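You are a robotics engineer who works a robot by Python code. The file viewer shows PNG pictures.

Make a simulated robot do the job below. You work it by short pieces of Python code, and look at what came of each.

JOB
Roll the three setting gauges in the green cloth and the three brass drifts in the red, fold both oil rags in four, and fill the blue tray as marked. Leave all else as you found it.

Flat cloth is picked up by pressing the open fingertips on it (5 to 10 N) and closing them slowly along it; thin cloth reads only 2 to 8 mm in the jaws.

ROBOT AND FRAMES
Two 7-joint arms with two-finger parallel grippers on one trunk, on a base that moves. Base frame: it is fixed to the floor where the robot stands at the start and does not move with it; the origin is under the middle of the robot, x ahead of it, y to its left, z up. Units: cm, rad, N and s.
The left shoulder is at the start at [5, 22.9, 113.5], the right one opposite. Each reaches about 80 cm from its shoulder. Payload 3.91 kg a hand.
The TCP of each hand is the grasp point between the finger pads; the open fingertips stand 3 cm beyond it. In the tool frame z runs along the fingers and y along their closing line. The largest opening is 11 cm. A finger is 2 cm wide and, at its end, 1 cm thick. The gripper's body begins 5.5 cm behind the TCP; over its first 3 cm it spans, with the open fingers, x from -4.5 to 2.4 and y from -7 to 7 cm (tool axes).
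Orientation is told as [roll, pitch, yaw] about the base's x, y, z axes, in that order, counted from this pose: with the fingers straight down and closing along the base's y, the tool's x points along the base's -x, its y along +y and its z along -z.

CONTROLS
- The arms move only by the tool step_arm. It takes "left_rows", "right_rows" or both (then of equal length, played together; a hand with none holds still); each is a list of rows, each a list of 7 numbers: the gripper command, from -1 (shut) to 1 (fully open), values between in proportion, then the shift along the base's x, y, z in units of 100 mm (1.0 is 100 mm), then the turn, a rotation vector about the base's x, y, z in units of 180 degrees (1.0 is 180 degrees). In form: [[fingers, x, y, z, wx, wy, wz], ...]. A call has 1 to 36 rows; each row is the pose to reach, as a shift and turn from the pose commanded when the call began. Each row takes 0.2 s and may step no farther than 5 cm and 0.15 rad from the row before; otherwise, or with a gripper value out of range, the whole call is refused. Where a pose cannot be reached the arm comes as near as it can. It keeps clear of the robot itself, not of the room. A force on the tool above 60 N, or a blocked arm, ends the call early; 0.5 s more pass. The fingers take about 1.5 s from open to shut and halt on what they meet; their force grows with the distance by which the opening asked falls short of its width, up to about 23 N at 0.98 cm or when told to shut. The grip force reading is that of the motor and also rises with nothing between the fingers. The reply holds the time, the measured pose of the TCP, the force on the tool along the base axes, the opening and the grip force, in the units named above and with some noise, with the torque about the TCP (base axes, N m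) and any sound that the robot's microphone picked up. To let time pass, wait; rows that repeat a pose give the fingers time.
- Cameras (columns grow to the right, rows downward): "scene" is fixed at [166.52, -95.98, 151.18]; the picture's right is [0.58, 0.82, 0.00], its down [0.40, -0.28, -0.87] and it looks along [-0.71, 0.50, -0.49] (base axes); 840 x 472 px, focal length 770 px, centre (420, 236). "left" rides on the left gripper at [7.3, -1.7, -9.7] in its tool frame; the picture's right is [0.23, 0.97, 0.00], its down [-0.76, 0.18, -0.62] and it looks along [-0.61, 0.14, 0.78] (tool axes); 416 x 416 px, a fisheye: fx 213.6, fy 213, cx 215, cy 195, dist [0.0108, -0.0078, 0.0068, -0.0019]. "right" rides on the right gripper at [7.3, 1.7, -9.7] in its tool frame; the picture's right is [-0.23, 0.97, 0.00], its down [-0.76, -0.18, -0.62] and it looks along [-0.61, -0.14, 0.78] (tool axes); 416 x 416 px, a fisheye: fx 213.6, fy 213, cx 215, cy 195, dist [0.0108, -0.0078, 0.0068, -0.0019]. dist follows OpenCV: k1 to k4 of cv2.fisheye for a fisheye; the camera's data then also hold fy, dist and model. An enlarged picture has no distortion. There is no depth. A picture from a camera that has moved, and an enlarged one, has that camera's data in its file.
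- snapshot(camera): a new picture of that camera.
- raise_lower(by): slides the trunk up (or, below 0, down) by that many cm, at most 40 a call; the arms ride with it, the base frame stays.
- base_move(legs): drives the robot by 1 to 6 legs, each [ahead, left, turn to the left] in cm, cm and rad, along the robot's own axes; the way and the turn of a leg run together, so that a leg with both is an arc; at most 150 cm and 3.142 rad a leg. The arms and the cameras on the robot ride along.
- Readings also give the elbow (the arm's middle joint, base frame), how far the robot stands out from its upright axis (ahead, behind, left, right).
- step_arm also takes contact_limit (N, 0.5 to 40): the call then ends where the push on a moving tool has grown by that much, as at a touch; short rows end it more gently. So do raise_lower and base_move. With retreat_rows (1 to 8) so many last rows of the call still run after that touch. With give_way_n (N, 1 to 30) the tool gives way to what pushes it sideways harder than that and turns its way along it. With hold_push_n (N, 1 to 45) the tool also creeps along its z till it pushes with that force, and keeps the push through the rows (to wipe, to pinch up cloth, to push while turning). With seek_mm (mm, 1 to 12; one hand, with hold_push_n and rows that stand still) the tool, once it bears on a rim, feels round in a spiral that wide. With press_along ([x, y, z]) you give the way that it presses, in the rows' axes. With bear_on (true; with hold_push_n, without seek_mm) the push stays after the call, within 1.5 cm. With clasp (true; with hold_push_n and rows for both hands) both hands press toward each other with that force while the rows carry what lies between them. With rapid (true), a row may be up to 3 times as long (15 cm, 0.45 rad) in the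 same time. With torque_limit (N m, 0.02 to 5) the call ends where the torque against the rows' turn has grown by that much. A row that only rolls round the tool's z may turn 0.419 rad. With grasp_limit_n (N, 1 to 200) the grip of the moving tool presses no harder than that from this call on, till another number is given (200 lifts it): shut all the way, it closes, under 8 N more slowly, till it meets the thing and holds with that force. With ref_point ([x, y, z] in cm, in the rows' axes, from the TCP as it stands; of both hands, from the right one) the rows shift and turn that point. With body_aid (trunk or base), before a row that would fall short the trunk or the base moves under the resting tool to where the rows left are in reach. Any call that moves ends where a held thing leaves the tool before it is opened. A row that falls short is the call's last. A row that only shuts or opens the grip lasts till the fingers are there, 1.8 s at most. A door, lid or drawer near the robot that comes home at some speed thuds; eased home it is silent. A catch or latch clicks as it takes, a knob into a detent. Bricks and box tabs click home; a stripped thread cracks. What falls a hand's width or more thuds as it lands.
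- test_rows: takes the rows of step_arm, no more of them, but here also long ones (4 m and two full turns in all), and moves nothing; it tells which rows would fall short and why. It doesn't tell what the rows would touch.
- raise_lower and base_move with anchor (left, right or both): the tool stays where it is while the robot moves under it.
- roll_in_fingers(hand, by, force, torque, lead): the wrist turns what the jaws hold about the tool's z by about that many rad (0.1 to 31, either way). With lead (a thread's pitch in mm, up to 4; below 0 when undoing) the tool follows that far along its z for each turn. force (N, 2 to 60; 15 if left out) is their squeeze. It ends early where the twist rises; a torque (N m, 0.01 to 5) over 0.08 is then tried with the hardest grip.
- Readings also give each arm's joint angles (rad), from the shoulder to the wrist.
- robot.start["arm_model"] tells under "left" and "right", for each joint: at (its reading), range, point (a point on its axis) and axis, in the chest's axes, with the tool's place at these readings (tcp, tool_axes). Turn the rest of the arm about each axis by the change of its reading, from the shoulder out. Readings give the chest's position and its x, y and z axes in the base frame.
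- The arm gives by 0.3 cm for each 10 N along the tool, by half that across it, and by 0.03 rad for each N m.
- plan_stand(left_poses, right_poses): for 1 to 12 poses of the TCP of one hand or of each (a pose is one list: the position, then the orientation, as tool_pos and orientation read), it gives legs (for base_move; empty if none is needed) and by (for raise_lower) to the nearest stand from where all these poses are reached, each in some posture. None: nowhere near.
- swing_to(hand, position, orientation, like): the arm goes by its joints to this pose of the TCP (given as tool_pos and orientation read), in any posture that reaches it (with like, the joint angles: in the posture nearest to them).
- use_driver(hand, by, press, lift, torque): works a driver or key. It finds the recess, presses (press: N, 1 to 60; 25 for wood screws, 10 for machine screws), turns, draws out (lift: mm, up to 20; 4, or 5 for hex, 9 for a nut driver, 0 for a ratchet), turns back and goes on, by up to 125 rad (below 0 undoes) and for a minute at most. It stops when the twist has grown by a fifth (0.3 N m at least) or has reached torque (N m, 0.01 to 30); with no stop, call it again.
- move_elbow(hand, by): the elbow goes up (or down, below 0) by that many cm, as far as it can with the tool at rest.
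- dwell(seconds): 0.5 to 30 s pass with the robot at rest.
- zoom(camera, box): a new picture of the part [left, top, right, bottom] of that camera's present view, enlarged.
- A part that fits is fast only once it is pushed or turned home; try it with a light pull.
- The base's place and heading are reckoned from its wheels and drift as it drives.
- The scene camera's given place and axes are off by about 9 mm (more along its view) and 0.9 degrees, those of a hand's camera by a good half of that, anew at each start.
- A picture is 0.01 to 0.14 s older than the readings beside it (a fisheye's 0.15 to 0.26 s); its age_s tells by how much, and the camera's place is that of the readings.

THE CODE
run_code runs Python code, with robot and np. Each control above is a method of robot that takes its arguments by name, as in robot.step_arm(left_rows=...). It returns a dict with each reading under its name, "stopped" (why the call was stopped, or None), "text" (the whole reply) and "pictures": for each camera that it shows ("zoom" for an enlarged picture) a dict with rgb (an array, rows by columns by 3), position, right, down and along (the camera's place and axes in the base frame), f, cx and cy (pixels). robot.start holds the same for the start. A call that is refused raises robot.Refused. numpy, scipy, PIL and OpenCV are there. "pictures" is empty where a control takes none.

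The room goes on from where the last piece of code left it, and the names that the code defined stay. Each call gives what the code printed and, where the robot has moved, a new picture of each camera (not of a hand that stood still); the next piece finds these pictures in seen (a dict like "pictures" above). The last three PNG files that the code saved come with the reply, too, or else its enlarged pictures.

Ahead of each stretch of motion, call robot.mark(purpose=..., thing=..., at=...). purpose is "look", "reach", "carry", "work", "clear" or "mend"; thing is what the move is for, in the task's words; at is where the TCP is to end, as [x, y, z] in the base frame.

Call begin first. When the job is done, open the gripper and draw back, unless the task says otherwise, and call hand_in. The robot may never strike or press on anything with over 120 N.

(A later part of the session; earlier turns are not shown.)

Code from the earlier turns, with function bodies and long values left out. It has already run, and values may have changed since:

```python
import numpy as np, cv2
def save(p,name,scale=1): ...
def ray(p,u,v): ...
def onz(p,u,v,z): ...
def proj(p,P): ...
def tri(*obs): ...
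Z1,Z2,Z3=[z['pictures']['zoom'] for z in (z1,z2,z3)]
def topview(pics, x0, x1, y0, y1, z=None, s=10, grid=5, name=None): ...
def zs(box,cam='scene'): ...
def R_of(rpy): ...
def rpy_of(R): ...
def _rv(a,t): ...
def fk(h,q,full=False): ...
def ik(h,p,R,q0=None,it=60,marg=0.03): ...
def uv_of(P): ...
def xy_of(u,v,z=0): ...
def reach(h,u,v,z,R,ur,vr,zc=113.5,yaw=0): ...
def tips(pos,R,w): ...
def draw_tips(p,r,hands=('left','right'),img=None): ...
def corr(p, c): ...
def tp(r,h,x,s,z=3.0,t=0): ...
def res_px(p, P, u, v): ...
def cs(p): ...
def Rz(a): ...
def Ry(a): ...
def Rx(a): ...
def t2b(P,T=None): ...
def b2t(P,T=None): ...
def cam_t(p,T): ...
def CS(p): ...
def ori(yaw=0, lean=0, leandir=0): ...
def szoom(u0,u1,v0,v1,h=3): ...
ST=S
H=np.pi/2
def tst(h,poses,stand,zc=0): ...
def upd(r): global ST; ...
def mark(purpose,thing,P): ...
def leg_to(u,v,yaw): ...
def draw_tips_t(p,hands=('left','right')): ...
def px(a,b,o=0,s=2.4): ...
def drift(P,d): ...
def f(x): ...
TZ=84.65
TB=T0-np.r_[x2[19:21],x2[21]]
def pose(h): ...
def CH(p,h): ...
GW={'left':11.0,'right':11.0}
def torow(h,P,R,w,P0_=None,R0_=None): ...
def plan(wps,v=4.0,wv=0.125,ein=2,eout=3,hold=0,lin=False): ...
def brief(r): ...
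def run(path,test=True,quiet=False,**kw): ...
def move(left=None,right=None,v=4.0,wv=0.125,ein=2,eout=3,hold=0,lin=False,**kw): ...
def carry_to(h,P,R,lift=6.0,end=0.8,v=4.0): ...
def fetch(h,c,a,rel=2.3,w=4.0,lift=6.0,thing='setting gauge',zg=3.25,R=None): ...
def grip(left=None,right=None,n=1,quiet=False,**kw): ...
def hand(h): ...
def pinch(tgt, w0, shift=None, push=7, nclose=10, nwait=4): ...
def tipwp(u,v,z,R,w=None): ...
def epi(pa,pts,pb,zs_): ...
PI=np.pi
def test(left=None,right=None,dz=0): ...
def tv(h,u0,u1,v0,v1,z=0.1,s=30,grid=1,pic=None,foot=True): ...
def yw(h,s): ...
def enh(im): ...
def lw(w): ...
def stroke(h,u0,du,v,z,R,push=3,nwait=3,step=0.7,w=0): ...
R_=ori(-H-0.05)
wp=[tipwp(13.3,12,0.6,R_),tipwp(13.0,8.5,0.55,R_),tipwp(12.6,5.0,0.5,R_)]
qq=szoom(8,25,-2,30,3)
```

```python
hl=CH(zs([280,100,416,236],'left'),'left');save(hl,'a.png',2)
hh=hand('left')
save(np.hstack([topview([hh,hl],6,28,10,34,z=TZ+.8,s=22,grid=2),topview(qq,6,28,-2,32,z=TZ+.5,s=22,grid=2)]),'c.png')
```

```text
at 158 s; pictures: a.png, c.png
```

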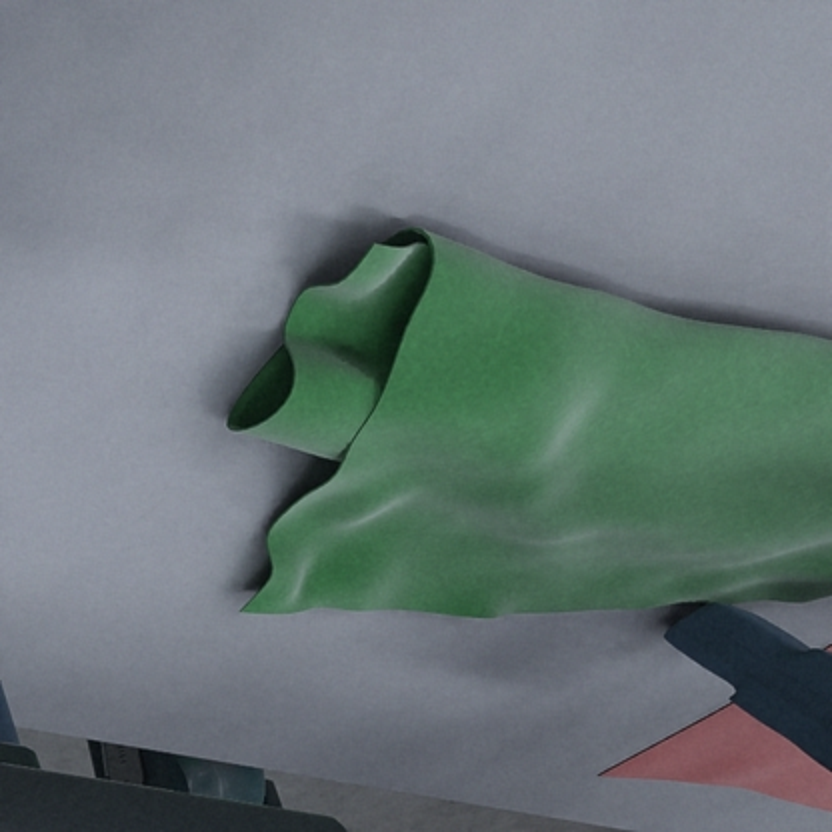

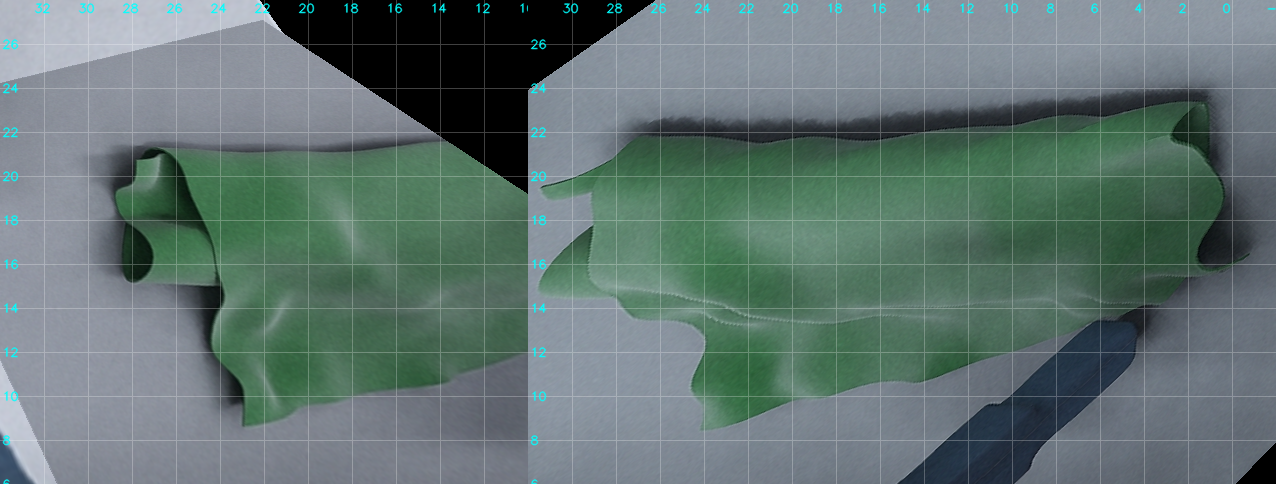

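```python
R_=ori(-H)
mark('work','green cloth',(24,16,TZ+5))
r=move(right=[tipwp(12.6,5.5,2.6,R_,0),tipwp(14.5,11,4.0,R_,0),tipwp(16.5,15.7,3.7,R_,0),tipwp(16.6,16,2.8,R_,0)],v=[1.5,2.5,2,.8],quiet=True)
r=stroke('right',16.6,7.6,16,2.4,R_,step=0.8)
qq=szoom(12,29,-2,30,3);save(qq,'b.png')
hl=CH(zs([270,70,416,216],'left'),'left');save(hl,'a.png',2)
save(np.hstack([topview([hh,hl],10,32,10,34,z=TZ+.8,s=22,grid=2),topview(qq,10,32,-2,32,z=TZ+.5,s=22,grid=2)]),'c.png')
```

```text
stopped: None t 163.0
  left [15.01 42.44 95.69] rpy [-0.    0.    3.14] w 3.32 gf 0.1 F [0.2, -0.5, 0.0] elb z 123.2
  right [24.21 16.   89.57] rpy [-0.   -0.   -1.57] w 0.0 gf 18.0 F [0.0, 0.1, 2.0] elb z 119.41
  | right joints allow a turn about the tool's z of: [3.316, -2.618]
[-0.09, 0.05, -0.01]
at 163 s; pictures: scene, right, b.png, a.png, c.png
```

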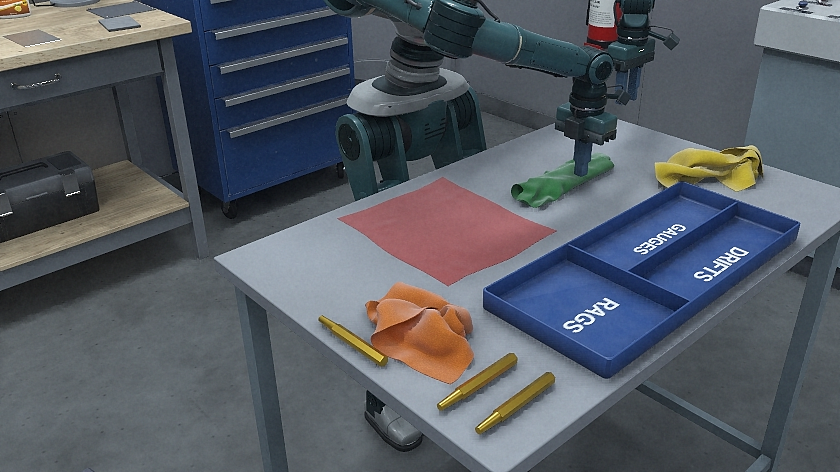

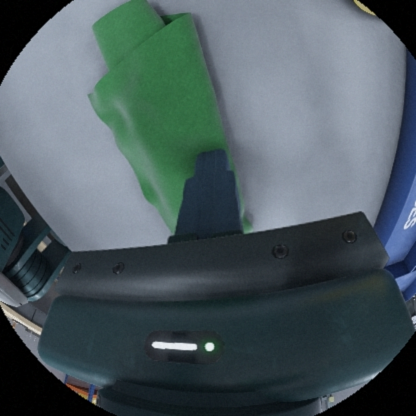

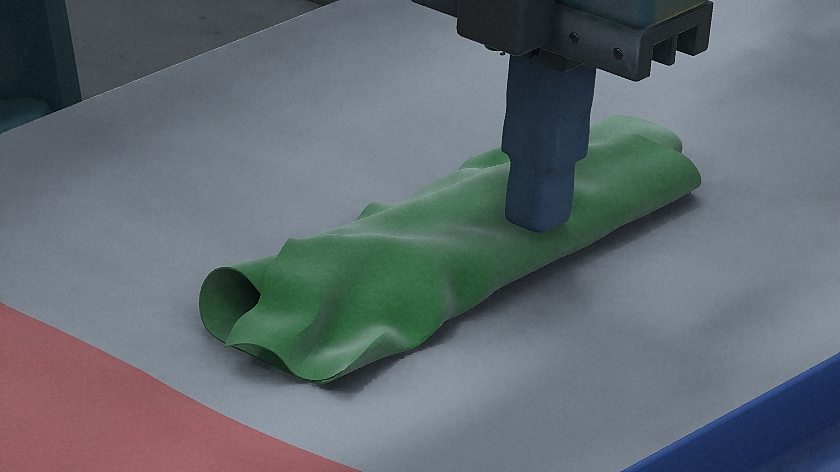

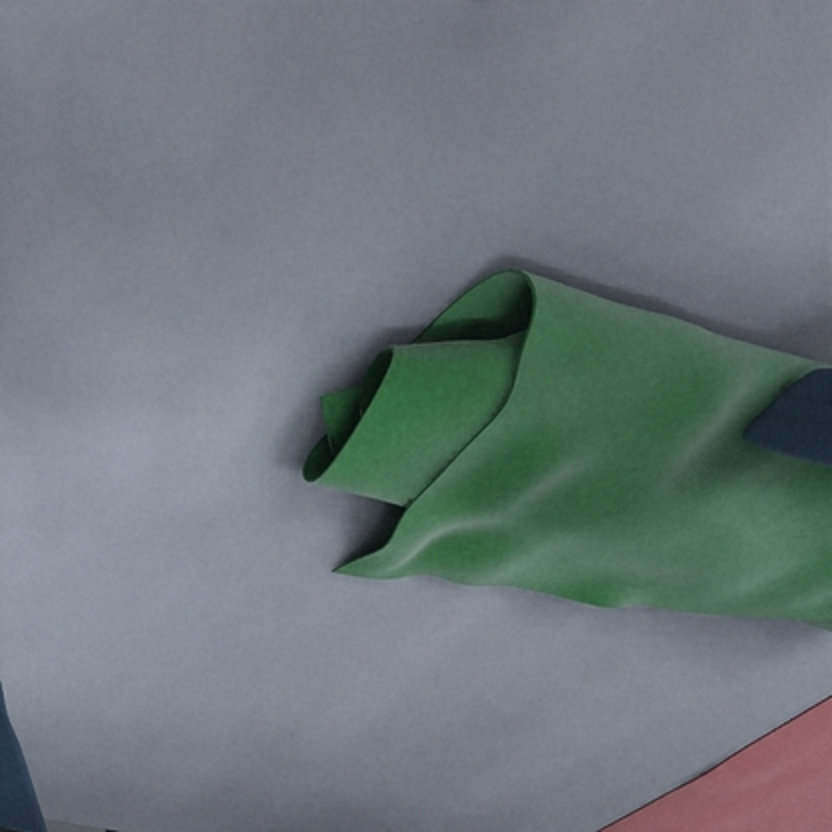

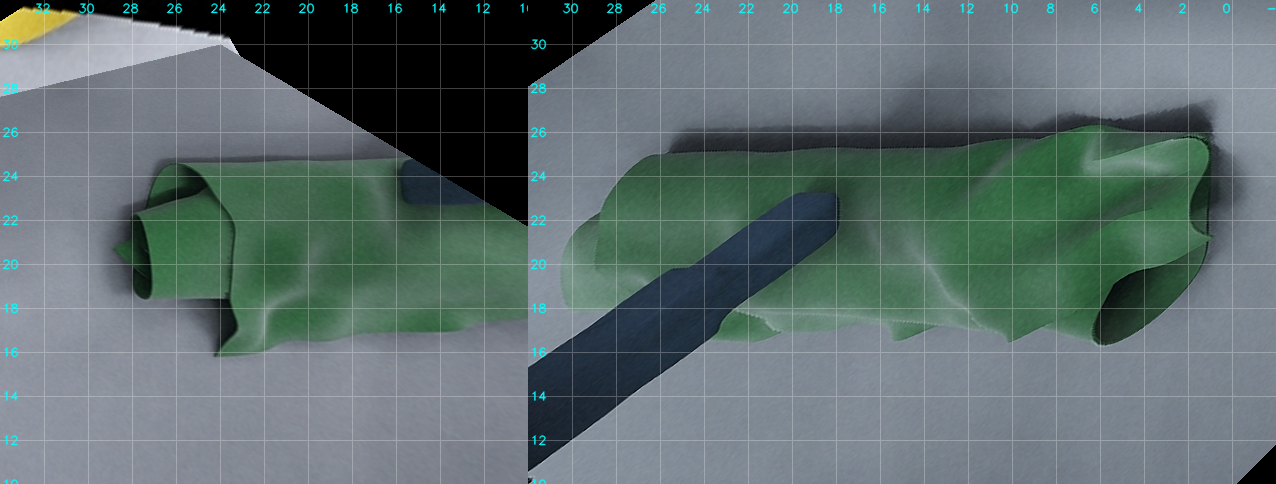

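```python
TR={n:onz(CS(Z2),u,v,TZ+3.3) for n,(u,v) in dict(NR=(239,303),FR=(451,421),FL=(773,190),NL=(573,120),dN=(383,227),dF=(585,321),mR=(482,271),mL=(667,155)).items()};print(TR,onz(CS(Z2),239,333,TZ),onz(CS(Z2),449,452,TZ))
Rw=[tipwp(24.0,15,3.8,ori(-H),1.5),tipwp(23.3,9,4.8,ori(-H),5),tipwp(22.7,3.6,4.8,ori(-H),8.5),tipwp(22.7,3.3,3.6,ori(-H),9)]
Lw=[tipwp(17,40,7.5,ori(PI-.4),4.5),tipwp(19.5,34,6.5,ori(PI-1.1),6.5),tipwp(21.3,26,5,ori(H),8.5),tipwp(21.3,24.6,3.6,ori(H),8.8)]
fR=[tipwp(22.7,3.3,.3,ori(-H)),tipwp(35,1,9,ori(-H,-.2)),tipwp(47,-1.2,8,ori(-H,-.4)),tipwp(47,-1.2,.6,ori(-H,-.4))]
fL=[tipwp(21.3,24.6,.3,ori(H)),tipwp(35,22,9,ori(H,-.2)),tipwp(47,20,8,ori(H,-.4)),tipwp(47,20,.6,ori(H,-.4))]
print(test(Lw+fL,Rw+fR))
mark('reach','gauge roll',(22.7,3.3,TZ+3.3))
r=move(left=Lw,right=Rw,v=[2,2.5,2.5,1.2],hold=1)
qq=szoom(14,29,-2,30,3);save(draw_tips_t(qq),'b.png')
save(np.hstack([tv('left',12,32,14,32,z=1,s=25),tv('right',12,32,-3,15,z=1,s=25)]),'c.png')
```

```text
{'NR': array([ 41.14, -28.67,  87.95]), 'FR': array([ 63.56, -28.58,  87.95]), 'FL': array([63.44, 25.08, 87.95]), 'NL': array([40.89, 25.04, 87.95]), 'dN': array([41.4 , -9.06, 87.95]), 'dF': array([63.2 , -9.17, 87.95]), 'mR': array([52.54, -8.82, 87.95]), 'mL': array([52.33, 24.6 , 87.95])} [ 41.09 -28.49  84.65] [ 63.51 -28.19  84.65]
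every row is in reach
stopped: None t 167.0
  left [21.31 24.54 91.28] rpy [0.   0.   1.57] w 8.83 gf 0.1 F [0.4, -0.1, -0.2] elb z 120.49
  right [22.7   3.26 91.13] rpy [ 0.01  0.   -1.57] w 8.8 gf 0.1 F [0.1, 0.4, -0.2] elb z 121.69
  | left joints allow a turn about the tool's z of: [2.793, -3.316]
  | right joints allow a turn about the tool's z of: [3.316, -2.618]
at 167 s; pictures: scene, right, left, b.png, c.png
```

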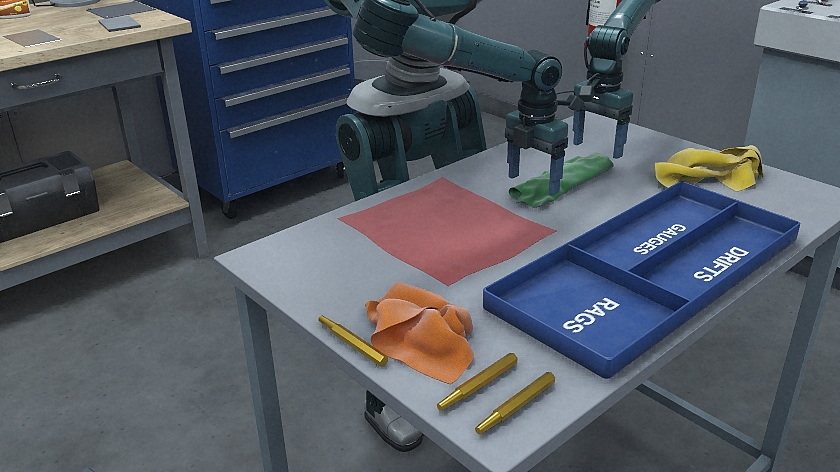

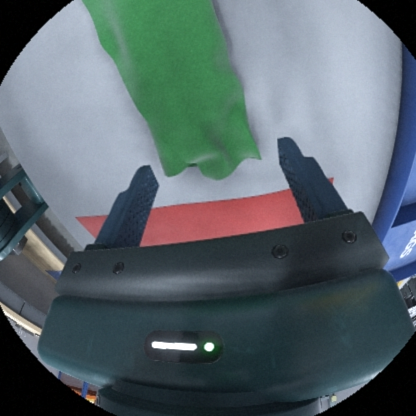

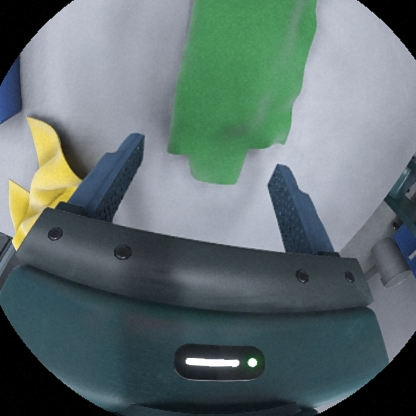

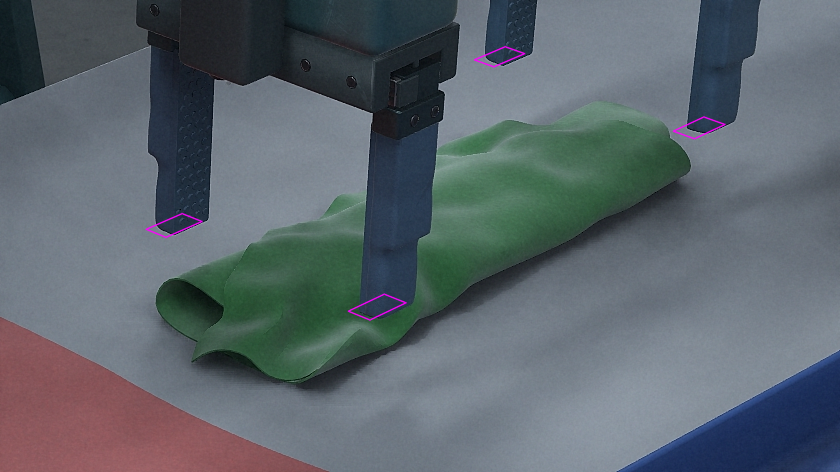

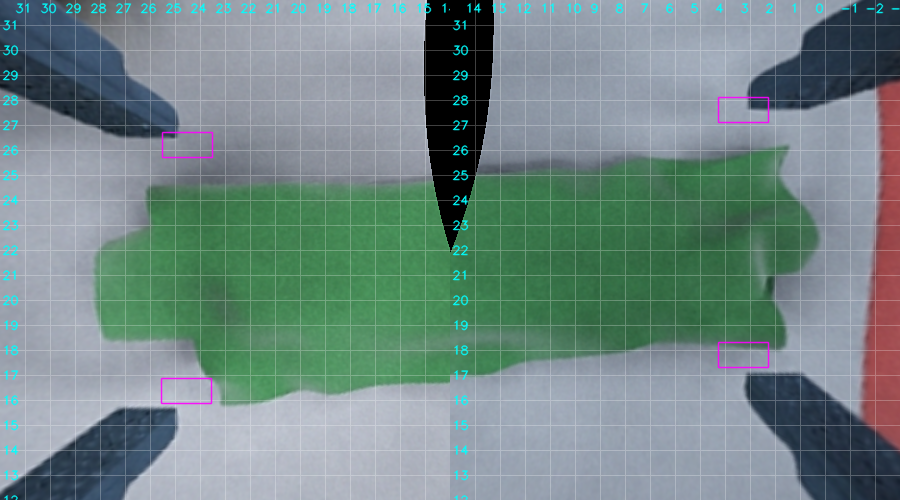

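```python
r=move(left=[tipwp(21.2,24.7,0.4,ori(H),8.6)],right=[tipwp(22.0,3.3,0.4,ori(-H),9)],v=1.3,quiet=True)
path={'left':[tipwp(21.2+.2*s,24.7-.4*s,0.4,ori(H),8.6*(1-s)) for s in np.r_[np.linspace(0,1,10)[1:],1,1,1]],'right':[tipwp(22.0,3.3+.4*s,0.4,ori(-H),9*(1-s)) for s in np.r_[np.linspace(0,1,10)[1:],1,1,1]]}
r=run(path)
qq=szoom(14,29,-2,30,6);save(qq,'b.png')
```

```text
stopped: None t 182.2
  left [21.4  24.28 88.17] rpy [-0.    0.    1.57] w 0.65 gf 13.2 F [0.1, -1.8, 1.5] elb z 118.7
  right [22.    3.74 88.1 ] rpy [-0.    0.   -1.57] w 0.38 gf 22.9 F [-0.5, 1.7, 0.0] elb z 119.9
  | left joints allow a turn about the tool's z of: [2.793, -3.316]
  | right joints allow a turn about the tool's z of: [3.316, -2.618]
at 182 s; pictures: scene, right, left, b.png
```

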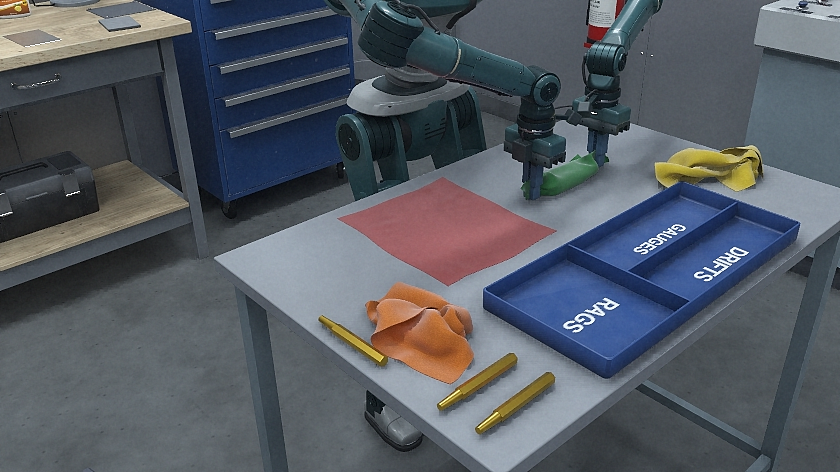

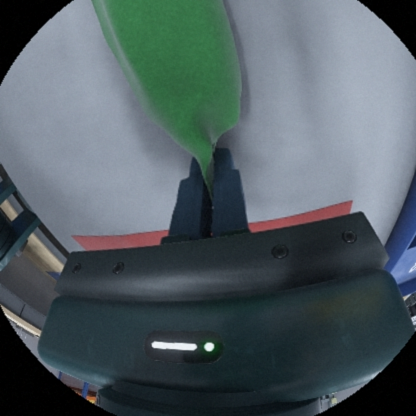

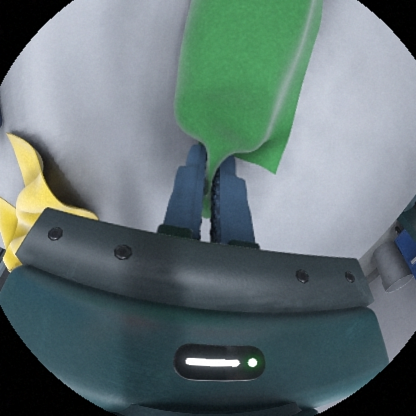

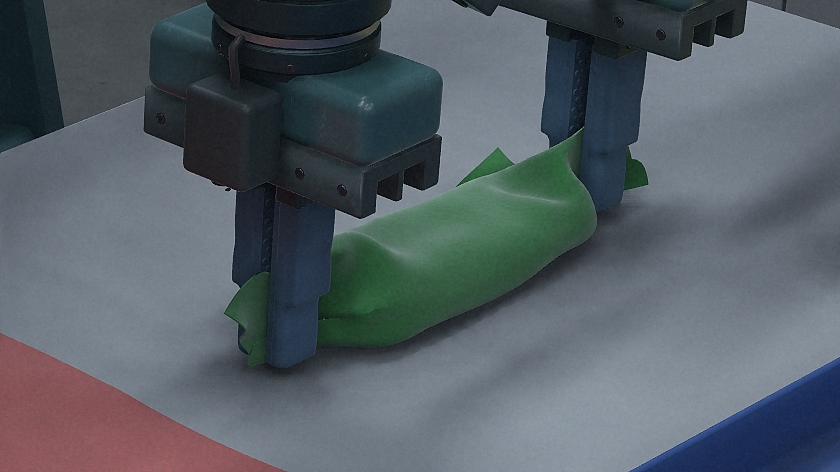

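```python
mark('carry','gauge roll',(45.6,-1.2,TZ+4))
r=move(left=[tipwp(21.4,24.3,2.0,ori(H)),tipwp(22.6,24.0,5.0,ori(H))],right=[tipwp(22.0,3.7,2.0,ori(-H)),tipwp(22.9,3.4,5.0,ori(-H))],v=[.8,1.2],hold=1,grasp_limit_n=200)
qq=szoom(14,30,-2,30,9);save(qq,'b.png')
```

```text
stopped: None t 184.2
  left [22.64 24.02 92.51] rpy [0.   0.   1.57] w 0.43 gf 22.9 F [0.2, -2.1, -2.7] elb z 120.79
  right [22.92  3.43 92.53] rpy [ 0.   -0.   -1.57] w 0.38 gf 23.6 F [0.1, 2.3, -2.9] elb z 122.5
  | left joints allow a turn about the tool's z of: [2.618, -3.316]
  | right joints allow a turn about the tool's z of: [3.316, -2.618]
at 184 s; pictures: scene, right, left, b.png
```

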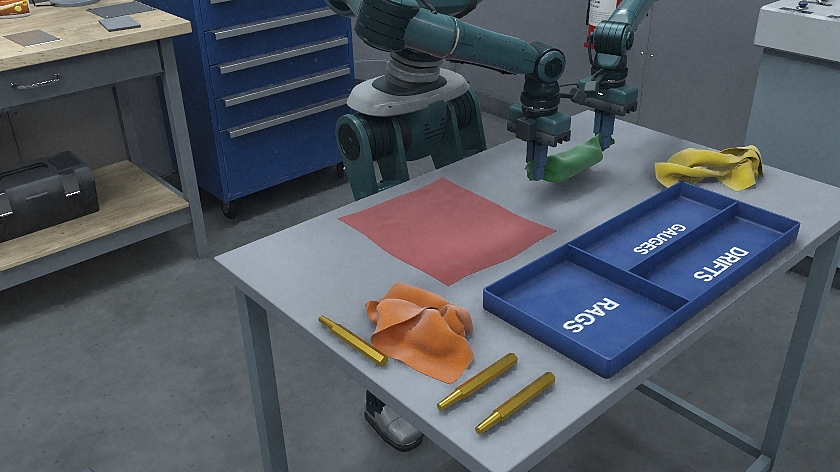

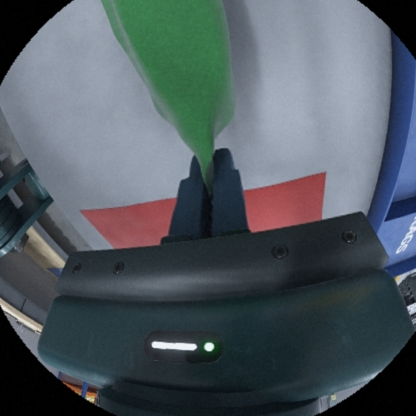

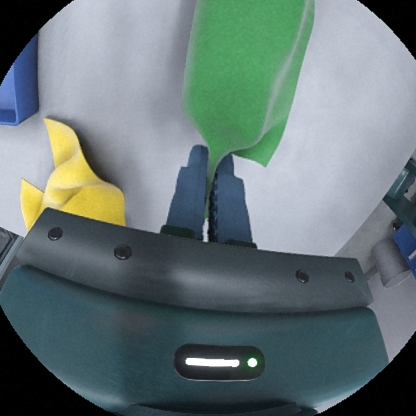

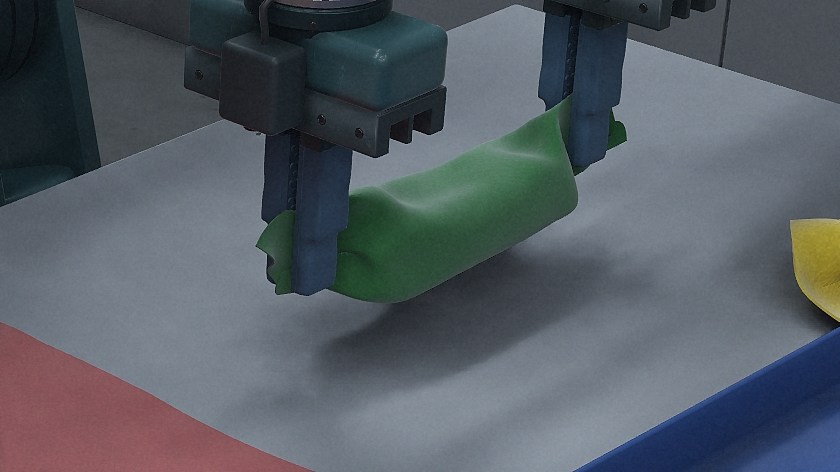

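```python
def both(u,vc,z,l,half=10.3): return tipwp(u,vc+half,z,ori(H,l)),tipwp(u,vc-half,z,ori(-H,l))
pts=[both(27,12.6,8.2,-.05),both(38,9.6,9,-.22),both(46.5,8.3,8.2,-.36),both(47.6,8.2,6.0,-.38)]
r=move(left=[p[0] for p in pts],right=[p[1] for p in pts],v=[2,3,2.6,1.2],wv=0.06,hold=2)
qq=szoom(40,56,-10,26,6);save(qq,'b.png')
```

```text
stopped: None t 187.7
  left [46.49 18.4  93.49] rpy [-0.38 -0.    1.57] w 0.41 gf 23.1 F [0.4, -2.0, -3.2] elb z 119.31
  right [46.55 -2.11 93.39] rpy [ 0.37  0.   -1.57] w 0.38 gf 23.0 F [-0.1, 1.9, -2.8] elb z 120.3
  | left joints allow a turn about the tool's z of: [2.269, -3.84]
  | right joints allow a turn about the tool's z of: [3.84, -2.094]
at 188 s; pictures: scene, right, left, b.png
```

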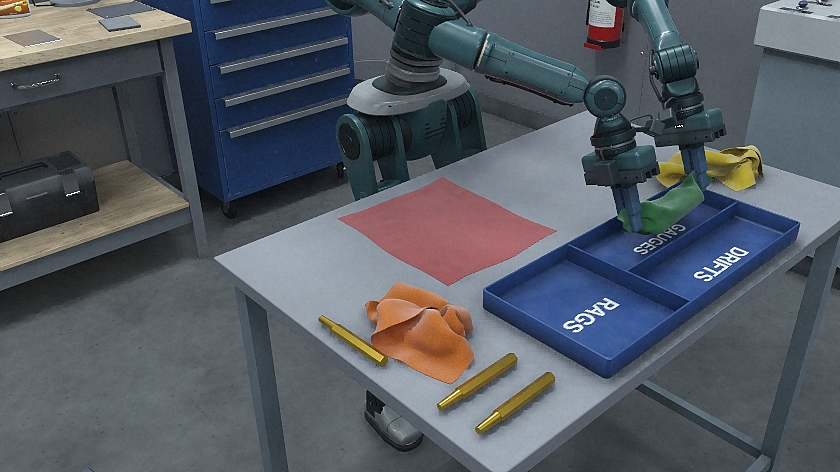

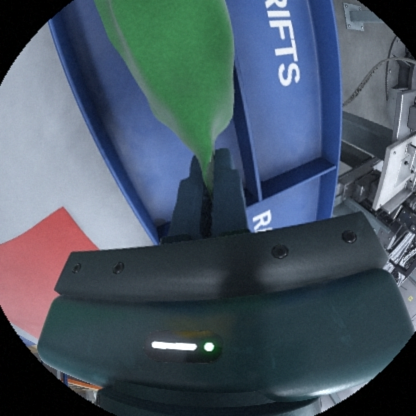

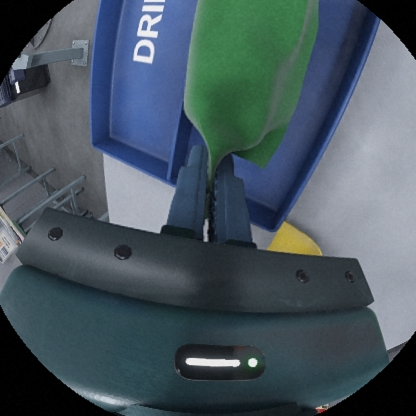

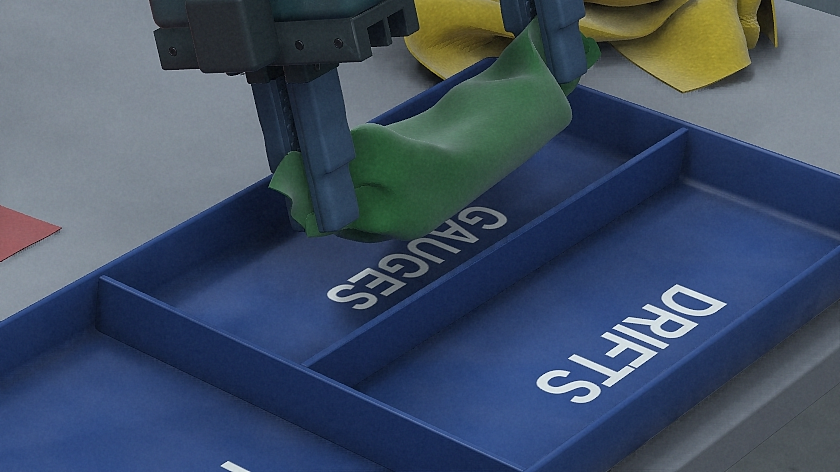

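```python
pts=[both(48.7,8.0,4.4,-.38),both(48.4,8.0,2.8,-.36),both(47.3,8.0,1.3,-.33)]
r=move(left=[p[0] for p in pts],right=[p[1] for p in pts],v=[1,.7,.6],wv=0.06,hold=2)
qq=szoom(40,56,-10,26,6);save(qq,'b.png')
```

```text
stopped: None t 190.2
  left [46.3  18.41 88.84] rpy [-0.34  0.    1.57] w 0.41 gf 23.0 F [1.3, -0.7, -0.5] elb z 116.41
  right [46.33 -2.33 88.88] rpy [ 0.33  0.   -1.57] w 0.38 gf 23.2 F [1.2, 0.4, 0.0] elb z 117.62
  | left joints allow a turn about the tool's z of: [2.094, -3.84]
  | right joints allow a turn about the tool's z of: [4.014, -1.92]
at 190 s; pictures: scene, right, left, b.png
```

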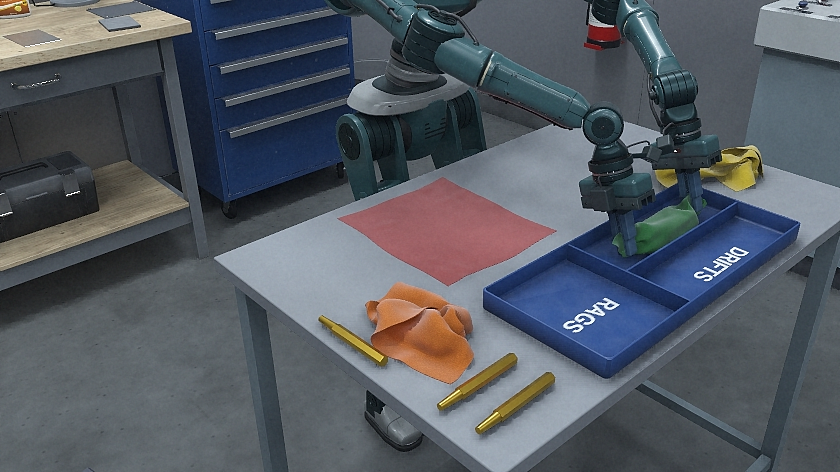

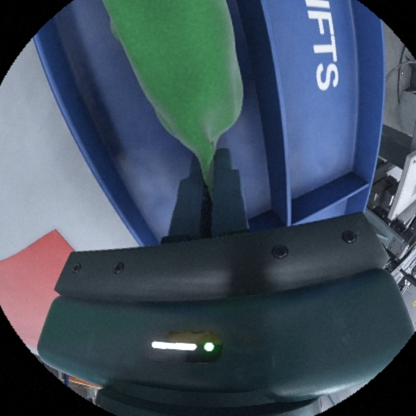

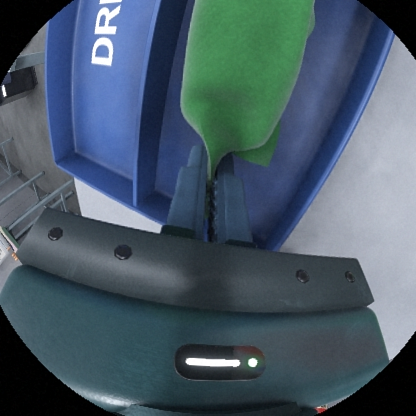

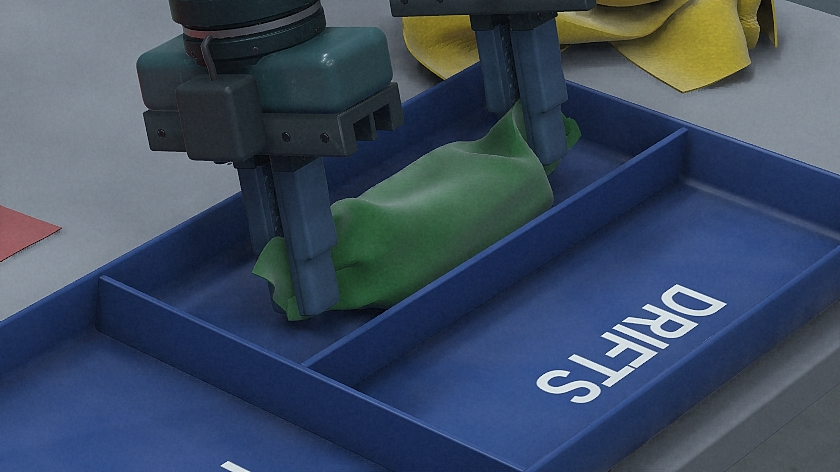

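```python
mark('clear','gauge roll',(22,-14,TZ+22))
l_,r_=both(47.2,8.0,1.8,-.33)
run({'left':[(l_[0],l_[1],w) for w in (1.2,2.4,3.4,3.4)],'right':[(r_[0],r_[1],w) for w in (1.2,2.4,3.4,3.4)]},quiet=True)
l1,r1=both(45.4,8.0,7.5,-.3)
r=move(left=[l1,tipwp(34,26,17,ori(H,-.1)),tipwp(18,38,22,ori(H+.3),3.4)],right=[r1,tipwp(36,-6,17,ori(-H,-.1)),tipwp(24,-10,22,ori(-H),4)],v=[2,3.8,3.8])
qq=szoom(40,56,-10,26,4);save(qq,'b.png');GROLL=qq
```

```text
stopped: None t 195.5
  left [ 17.96  37.95 109.69] rpy [-0.   -0.    1.86] w 3.4 gf 0.0 F [-0.2, -0.5, 0.1] elb z 127.3
  right [ 23.95  -9.99 109.69] rpy [ 0.    0.   -1.57] w 3.97 gf 0.1 F [-0.1, 0.3, -0.6] elb z 129.31
  | left joints allow a turn about the tool's z of: [2.793, -3.142]
  | right joints allow a turn about the tool's z of: [3.665, -2.269]
at 196 s; pictures: scene, right, left, b.png
```

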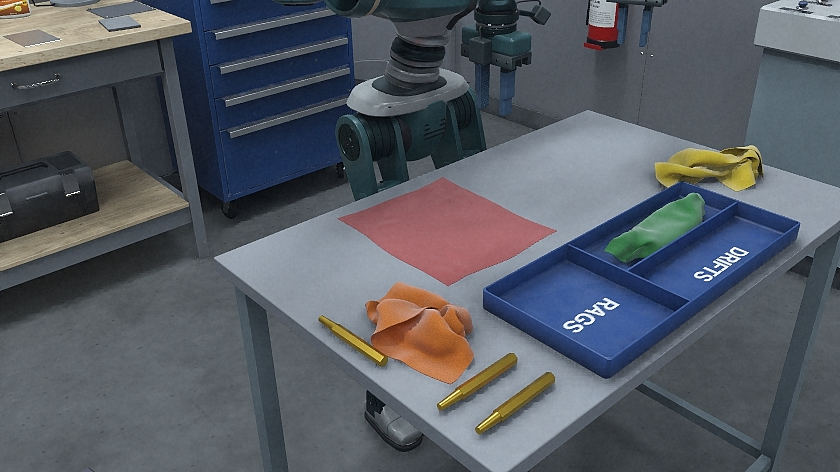

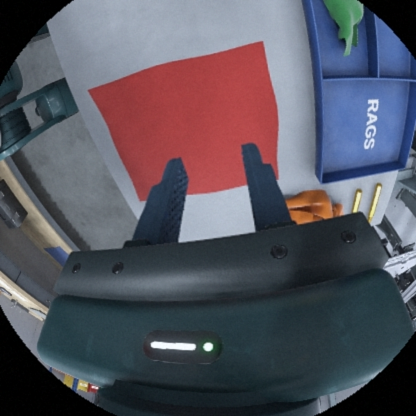

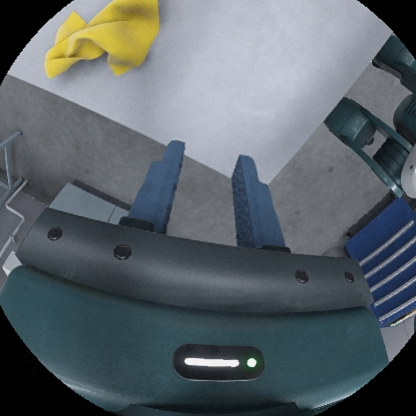

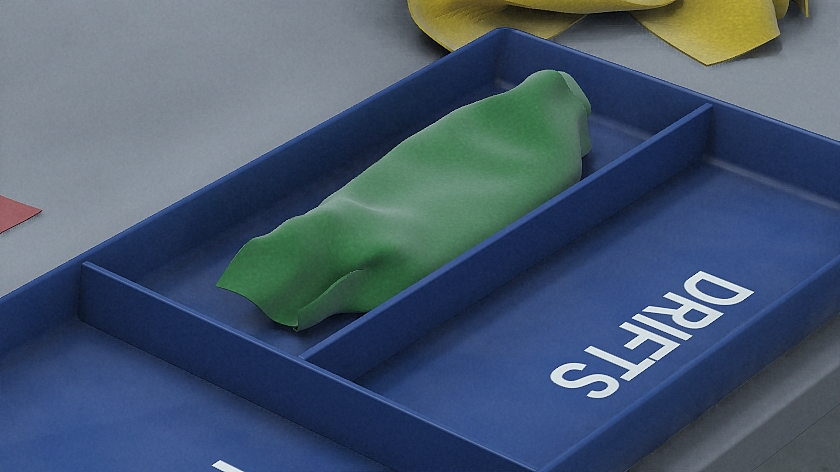

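```python
def robot_t():
    x,y,hd=ST['robot x, y, heading'];p=b2t([x,y,0]);return np.array([p[0],p[1],hd-TB[2]])
def test_at(stand,zc,left=None,right=None):
    now=robot_t();dz=zc-ST['chest position'][2];A=Rz(now[2]-stand[2])
    def conv(wp): return (A@(np.asarray(wp[0],float)-np.r_[stand[:2],dz])+np.r_[now[:2],0],A@wp[1],wp[2] if len(wp)>2 else None)
    return test(left and [conv(w) for w in left],right and [conv(w) for w in right])
print(robot_t(),ST['chest position'])
for st,zc,l3 in (((-17,-19,.42),114,-.22),((-17,-19,.42),118,-.25),((-18,-17,.5),116,-.22),((-17,-17,.42),116,-.25)):
    seq=[tipwp(35.6,-48.5,8,ori(-PI)),tipwp(35.6,-48.5,.3,ori(-PI)),tipwp(30,-35,10,ori(-2.2)),tipwp(9.5,-13.9,.3,ori(-H)),tipwp(53.2,-41.1,9,ori(-H,l3+.08)),tipwp(53.2,-41.1,.3,ori(-H,l3+.1)),tipwp(12.6,-13.9,.3,ori(-H)),tipwp(59.2,-40.5,8,ori(-H,l3)),tipwp(59.2,-40.5,.4,ori(-H,l3))]
    print(st,zc,test_at(st,zc,right=seq))
zp=zs([320,40,520,215]);im=zp['rgb'].copy();cp=CS(zp);rt=robot_t()
for z in (80,85,90,95):
    pts=np.array([[rt[0]+a,rt[1]+b,z] for a,b in ((10,-19),(10,19),(0,19),(0,-19))]);cv2.polylines(im,[proj(cp,pts).astype(np.int32)],True,(255,255,0) if z==85 else (255,0,0),1)
save(im,'a.png')
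HL=hand('left');save(zs([300,60,416,240],'left'),'b.png',2)
```

```text
[-18.7   13.48  -0.01] [29.65, 3.64, 124.37]
(-17, -19, 0.42) 114 every row is in reach
(-17, -19, 0.42) 118 every row is in reach
(-18, -17, 0.5) 116 every row is in reach
(-17, -17, 0.42) 116 every row is in reach
at 196 s; pictures: scene, a.png, b.png
```

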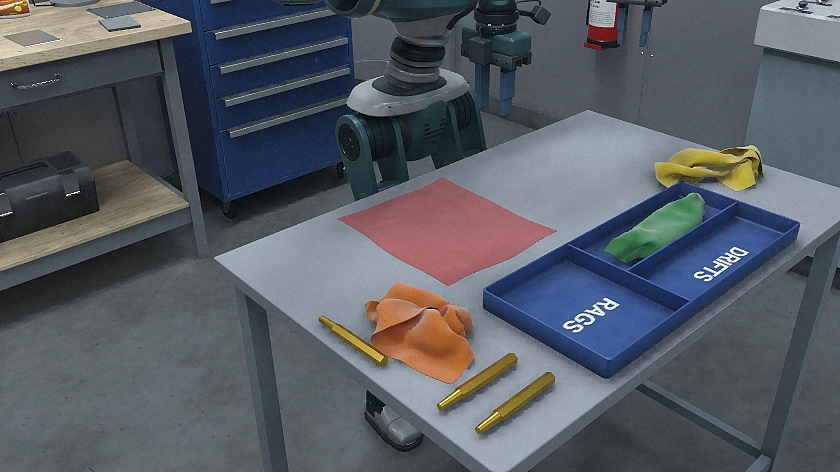

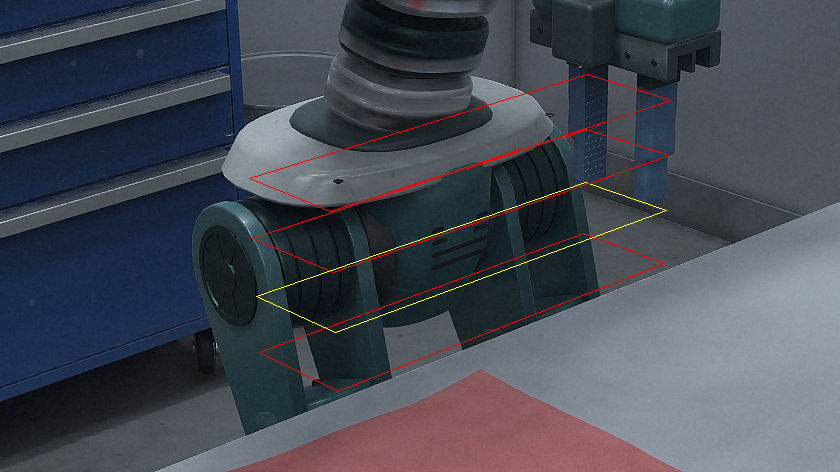

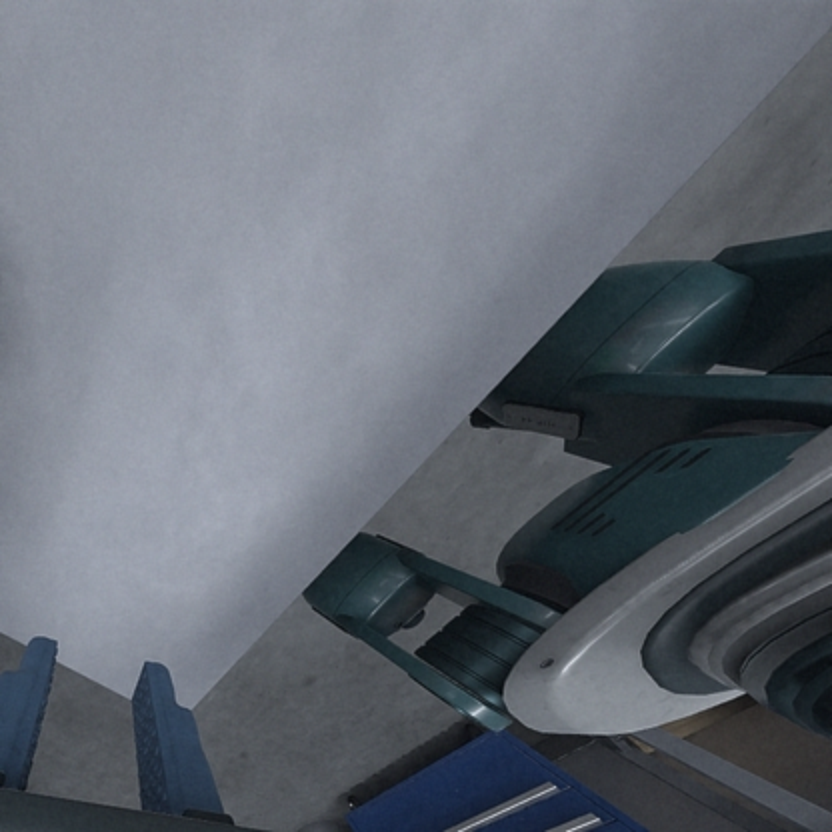

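```python
st=(-16.8,-19,.45);l3=-.24
seq=[tipwp(35.6,-48.5,8,ori(-PI)),tipwp(35.6,-48.5,.3,ori(-PI)),tipwp(30,-35,10,ori(-2.2)),tipwp(9.5,-13.9,.3,ori(-H)),tipwp(53.2,-41.1,9,ori(-H,-.05)),tipwp(53.2,-41.1,.3,ori(-H,-.05)),tipwp(12.6,-13.9,.3,ori(-H)),tipwp(59.2,-40.5,8,ori(-H,l3)),tipwp(59.2,-40.5,.4,ori(-H,l3))]
t=test_at(st,124.4,right=seq);print(t)
if 'every row' in t:
    leg=leg_to(*st);print(leg)
    # path of the arc in table axes
    rt=robot_t()
    for s in (.25,.5,.75,1):
        th=leg[2]*s;d=Rz(rt[2]+th/2)@np.r_[leg[:2],0]*s*np.sinc(th/2/np.pi);print(rt[:2]+d[:2],rt[2]+th)
```

```text
every row is in reach
[-5.321919023924518, -32.390871532623066, 0.45756554026115726]
[-19.62   5.33] 0.10682584480413213
[-19.62  -2.87] 0.22121722986942144
[-18.67 -11.01] 0.3356086149347107
[-16.8 -19. ] 0.45000000000000007
at 196 s; pictures: scene
```

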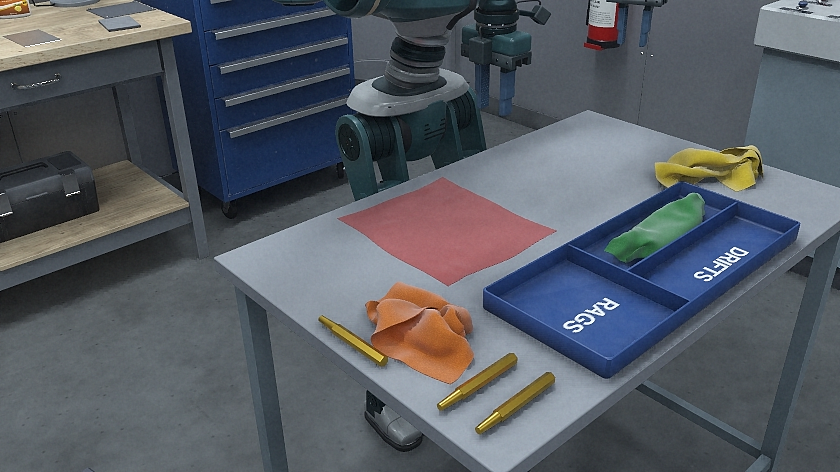

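```python
mark('reach','brass drift',(35.6,-48.5,TZ+3.3))
r=upd(robot.base_move(legs=[leg]));brief(r);print(robot_t())
HR=hand('right');HL=hand('left')
def overlay(p,pts):
    im=np.ascontiguousarray(p['rgb']).copy();im=cv2.resize(im,None,fx=2,fy=2,interpolation=cv2.INTER_CUBIC)
    for P in pts:
        c=proj(p,P)*2+.5
        if np.all(np.isfinite(c)) and (P-p['position'])@p['along']>-3: cv2.drawMarker(im,(int(round(c[0])),int(round(c[1]))),(255,0,255),cv2.MARKER_CROSS,9,1)
    return im
RED={n:onz(CS(Z3),u,v,TZ) for n,(u,v) in dict(NR=(40,256),NL=(287,159),FL=(553,285),FR=(299,413)).items()}
LM=list(RED.values())+list(TR.values())+[onz(CS(Z1),82,105,TZ),onz(CS(Z3),627,3,TZ)]
save(np.hstack([overlay(HL,LM),overlay(HR,LM)]),'a.png')
```

```text
stopped: None t 198.8
  left [  5.35  18.93 109.66] rpy [-0.   -0.    2.32] w 3.4 gf 0.0 F [0.4, -0.2, 0.6] elb z 127.3
  right [ 31.94 -21.13 109.7 ] rpy [ 0.01  0.   -1.12] w 3.97 gf 0.1 F [-0.1, 0.1, -0.1] elb z 129.29
[-16.6  -19.28   0.45]
at 199 s; pictures: scene, right, left, a.png
```

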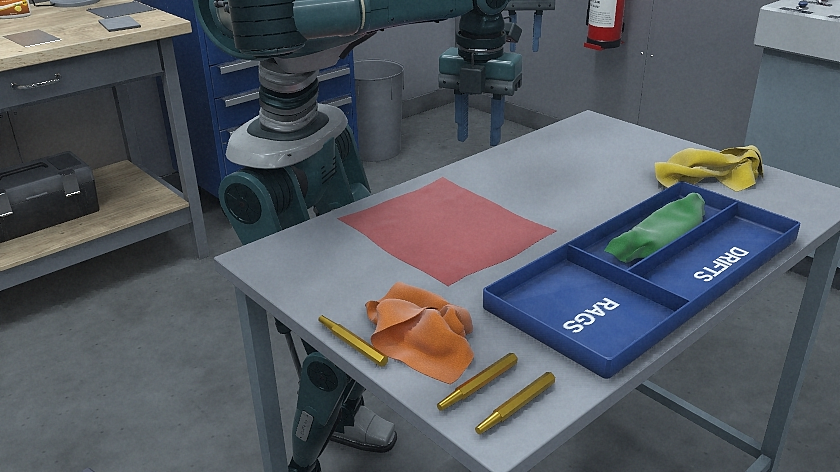

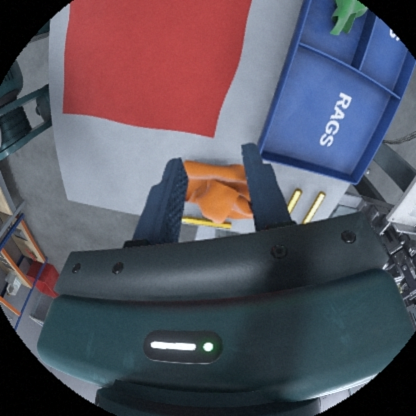

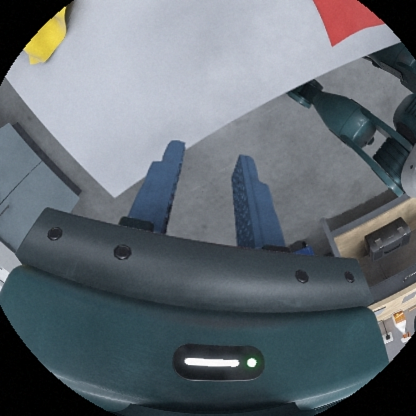

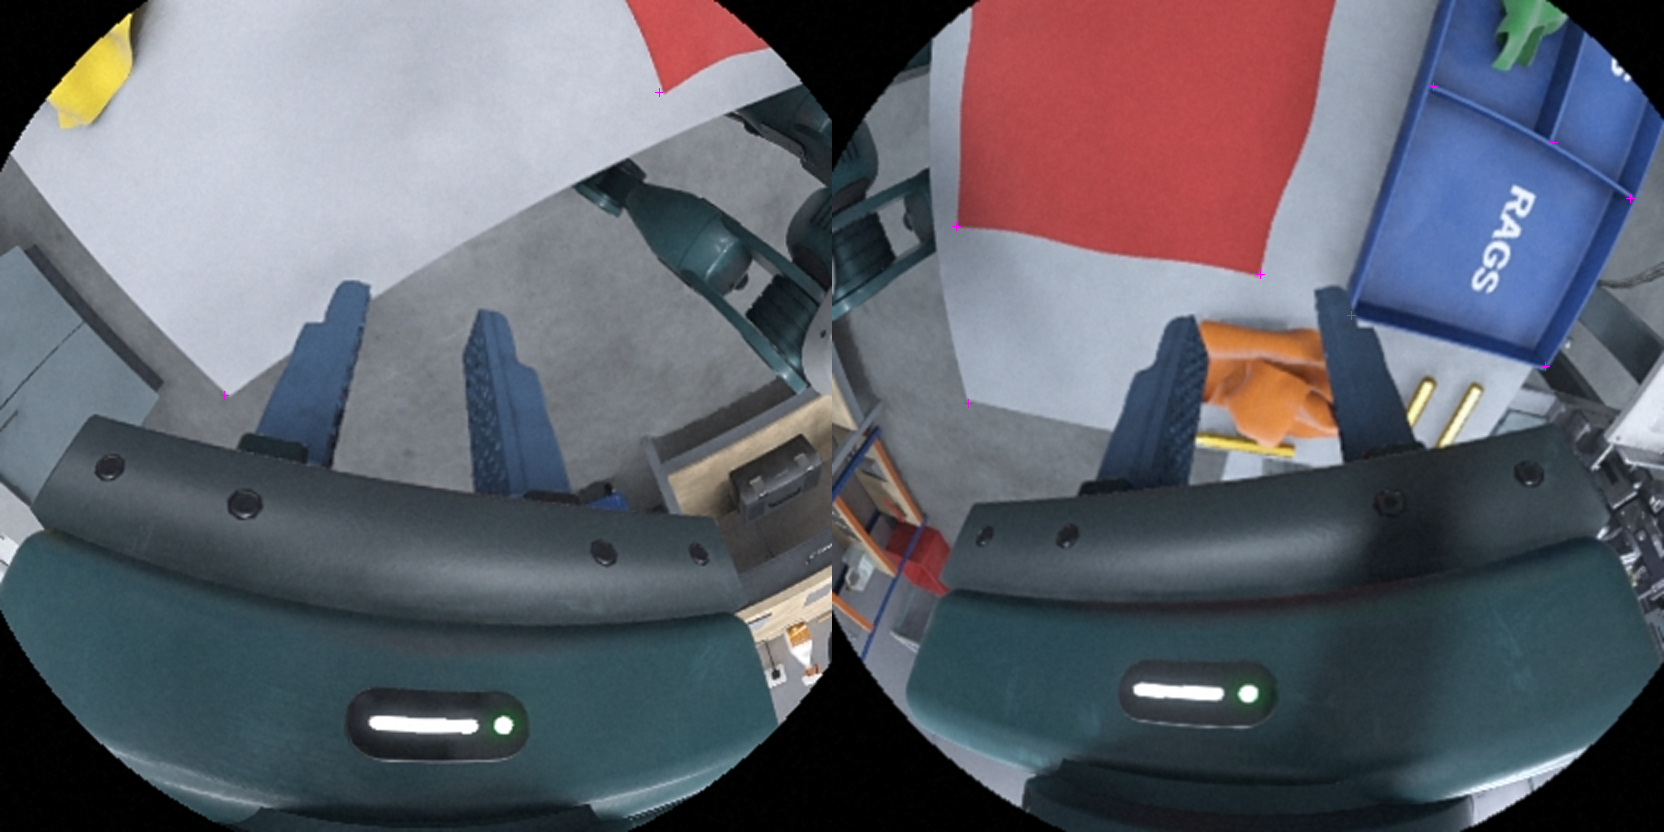

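```python
Rd=ori(-H+.01,-.05)
mark('reach','brass drift',(53.2,-41.1,TZ+3.3))
r=move(right=[tipwp(47,-36,13,ori(-H+.12,-.04),3.4),tipwp(53.0,-41.0,6,Rd,3.2),tipwp(53.2,-41.1,3.0,Rd,3.2)],v=[4,3.5,1.8],hold=1)
qq=szoom(46,64,-51,-32,5);save(draw_tips_t(qq),'b.png')
save(tv('right',44,66,-52,-28,z=.85,s=28),'c.png')
```

```text
stopped: None t 201.7
  left [  5.38  18.98 109.63] rpy [-0.   -0.    2.32] w 3.4 gf 0.1 F [0.2, 0.0, 0.0] elb z 127.3
  right [ 53.06 -41.05  90.56] rpy [ 0.05  0.   -1.56] w 3.38 gf 0.0 F [0.2, 0.1, -0.2] elb z 120.01
  | right joints allow a turn about the tool's z of: [4.189, -1.745]
at 202 s; pictures: scene, right, b.png, c.png
```

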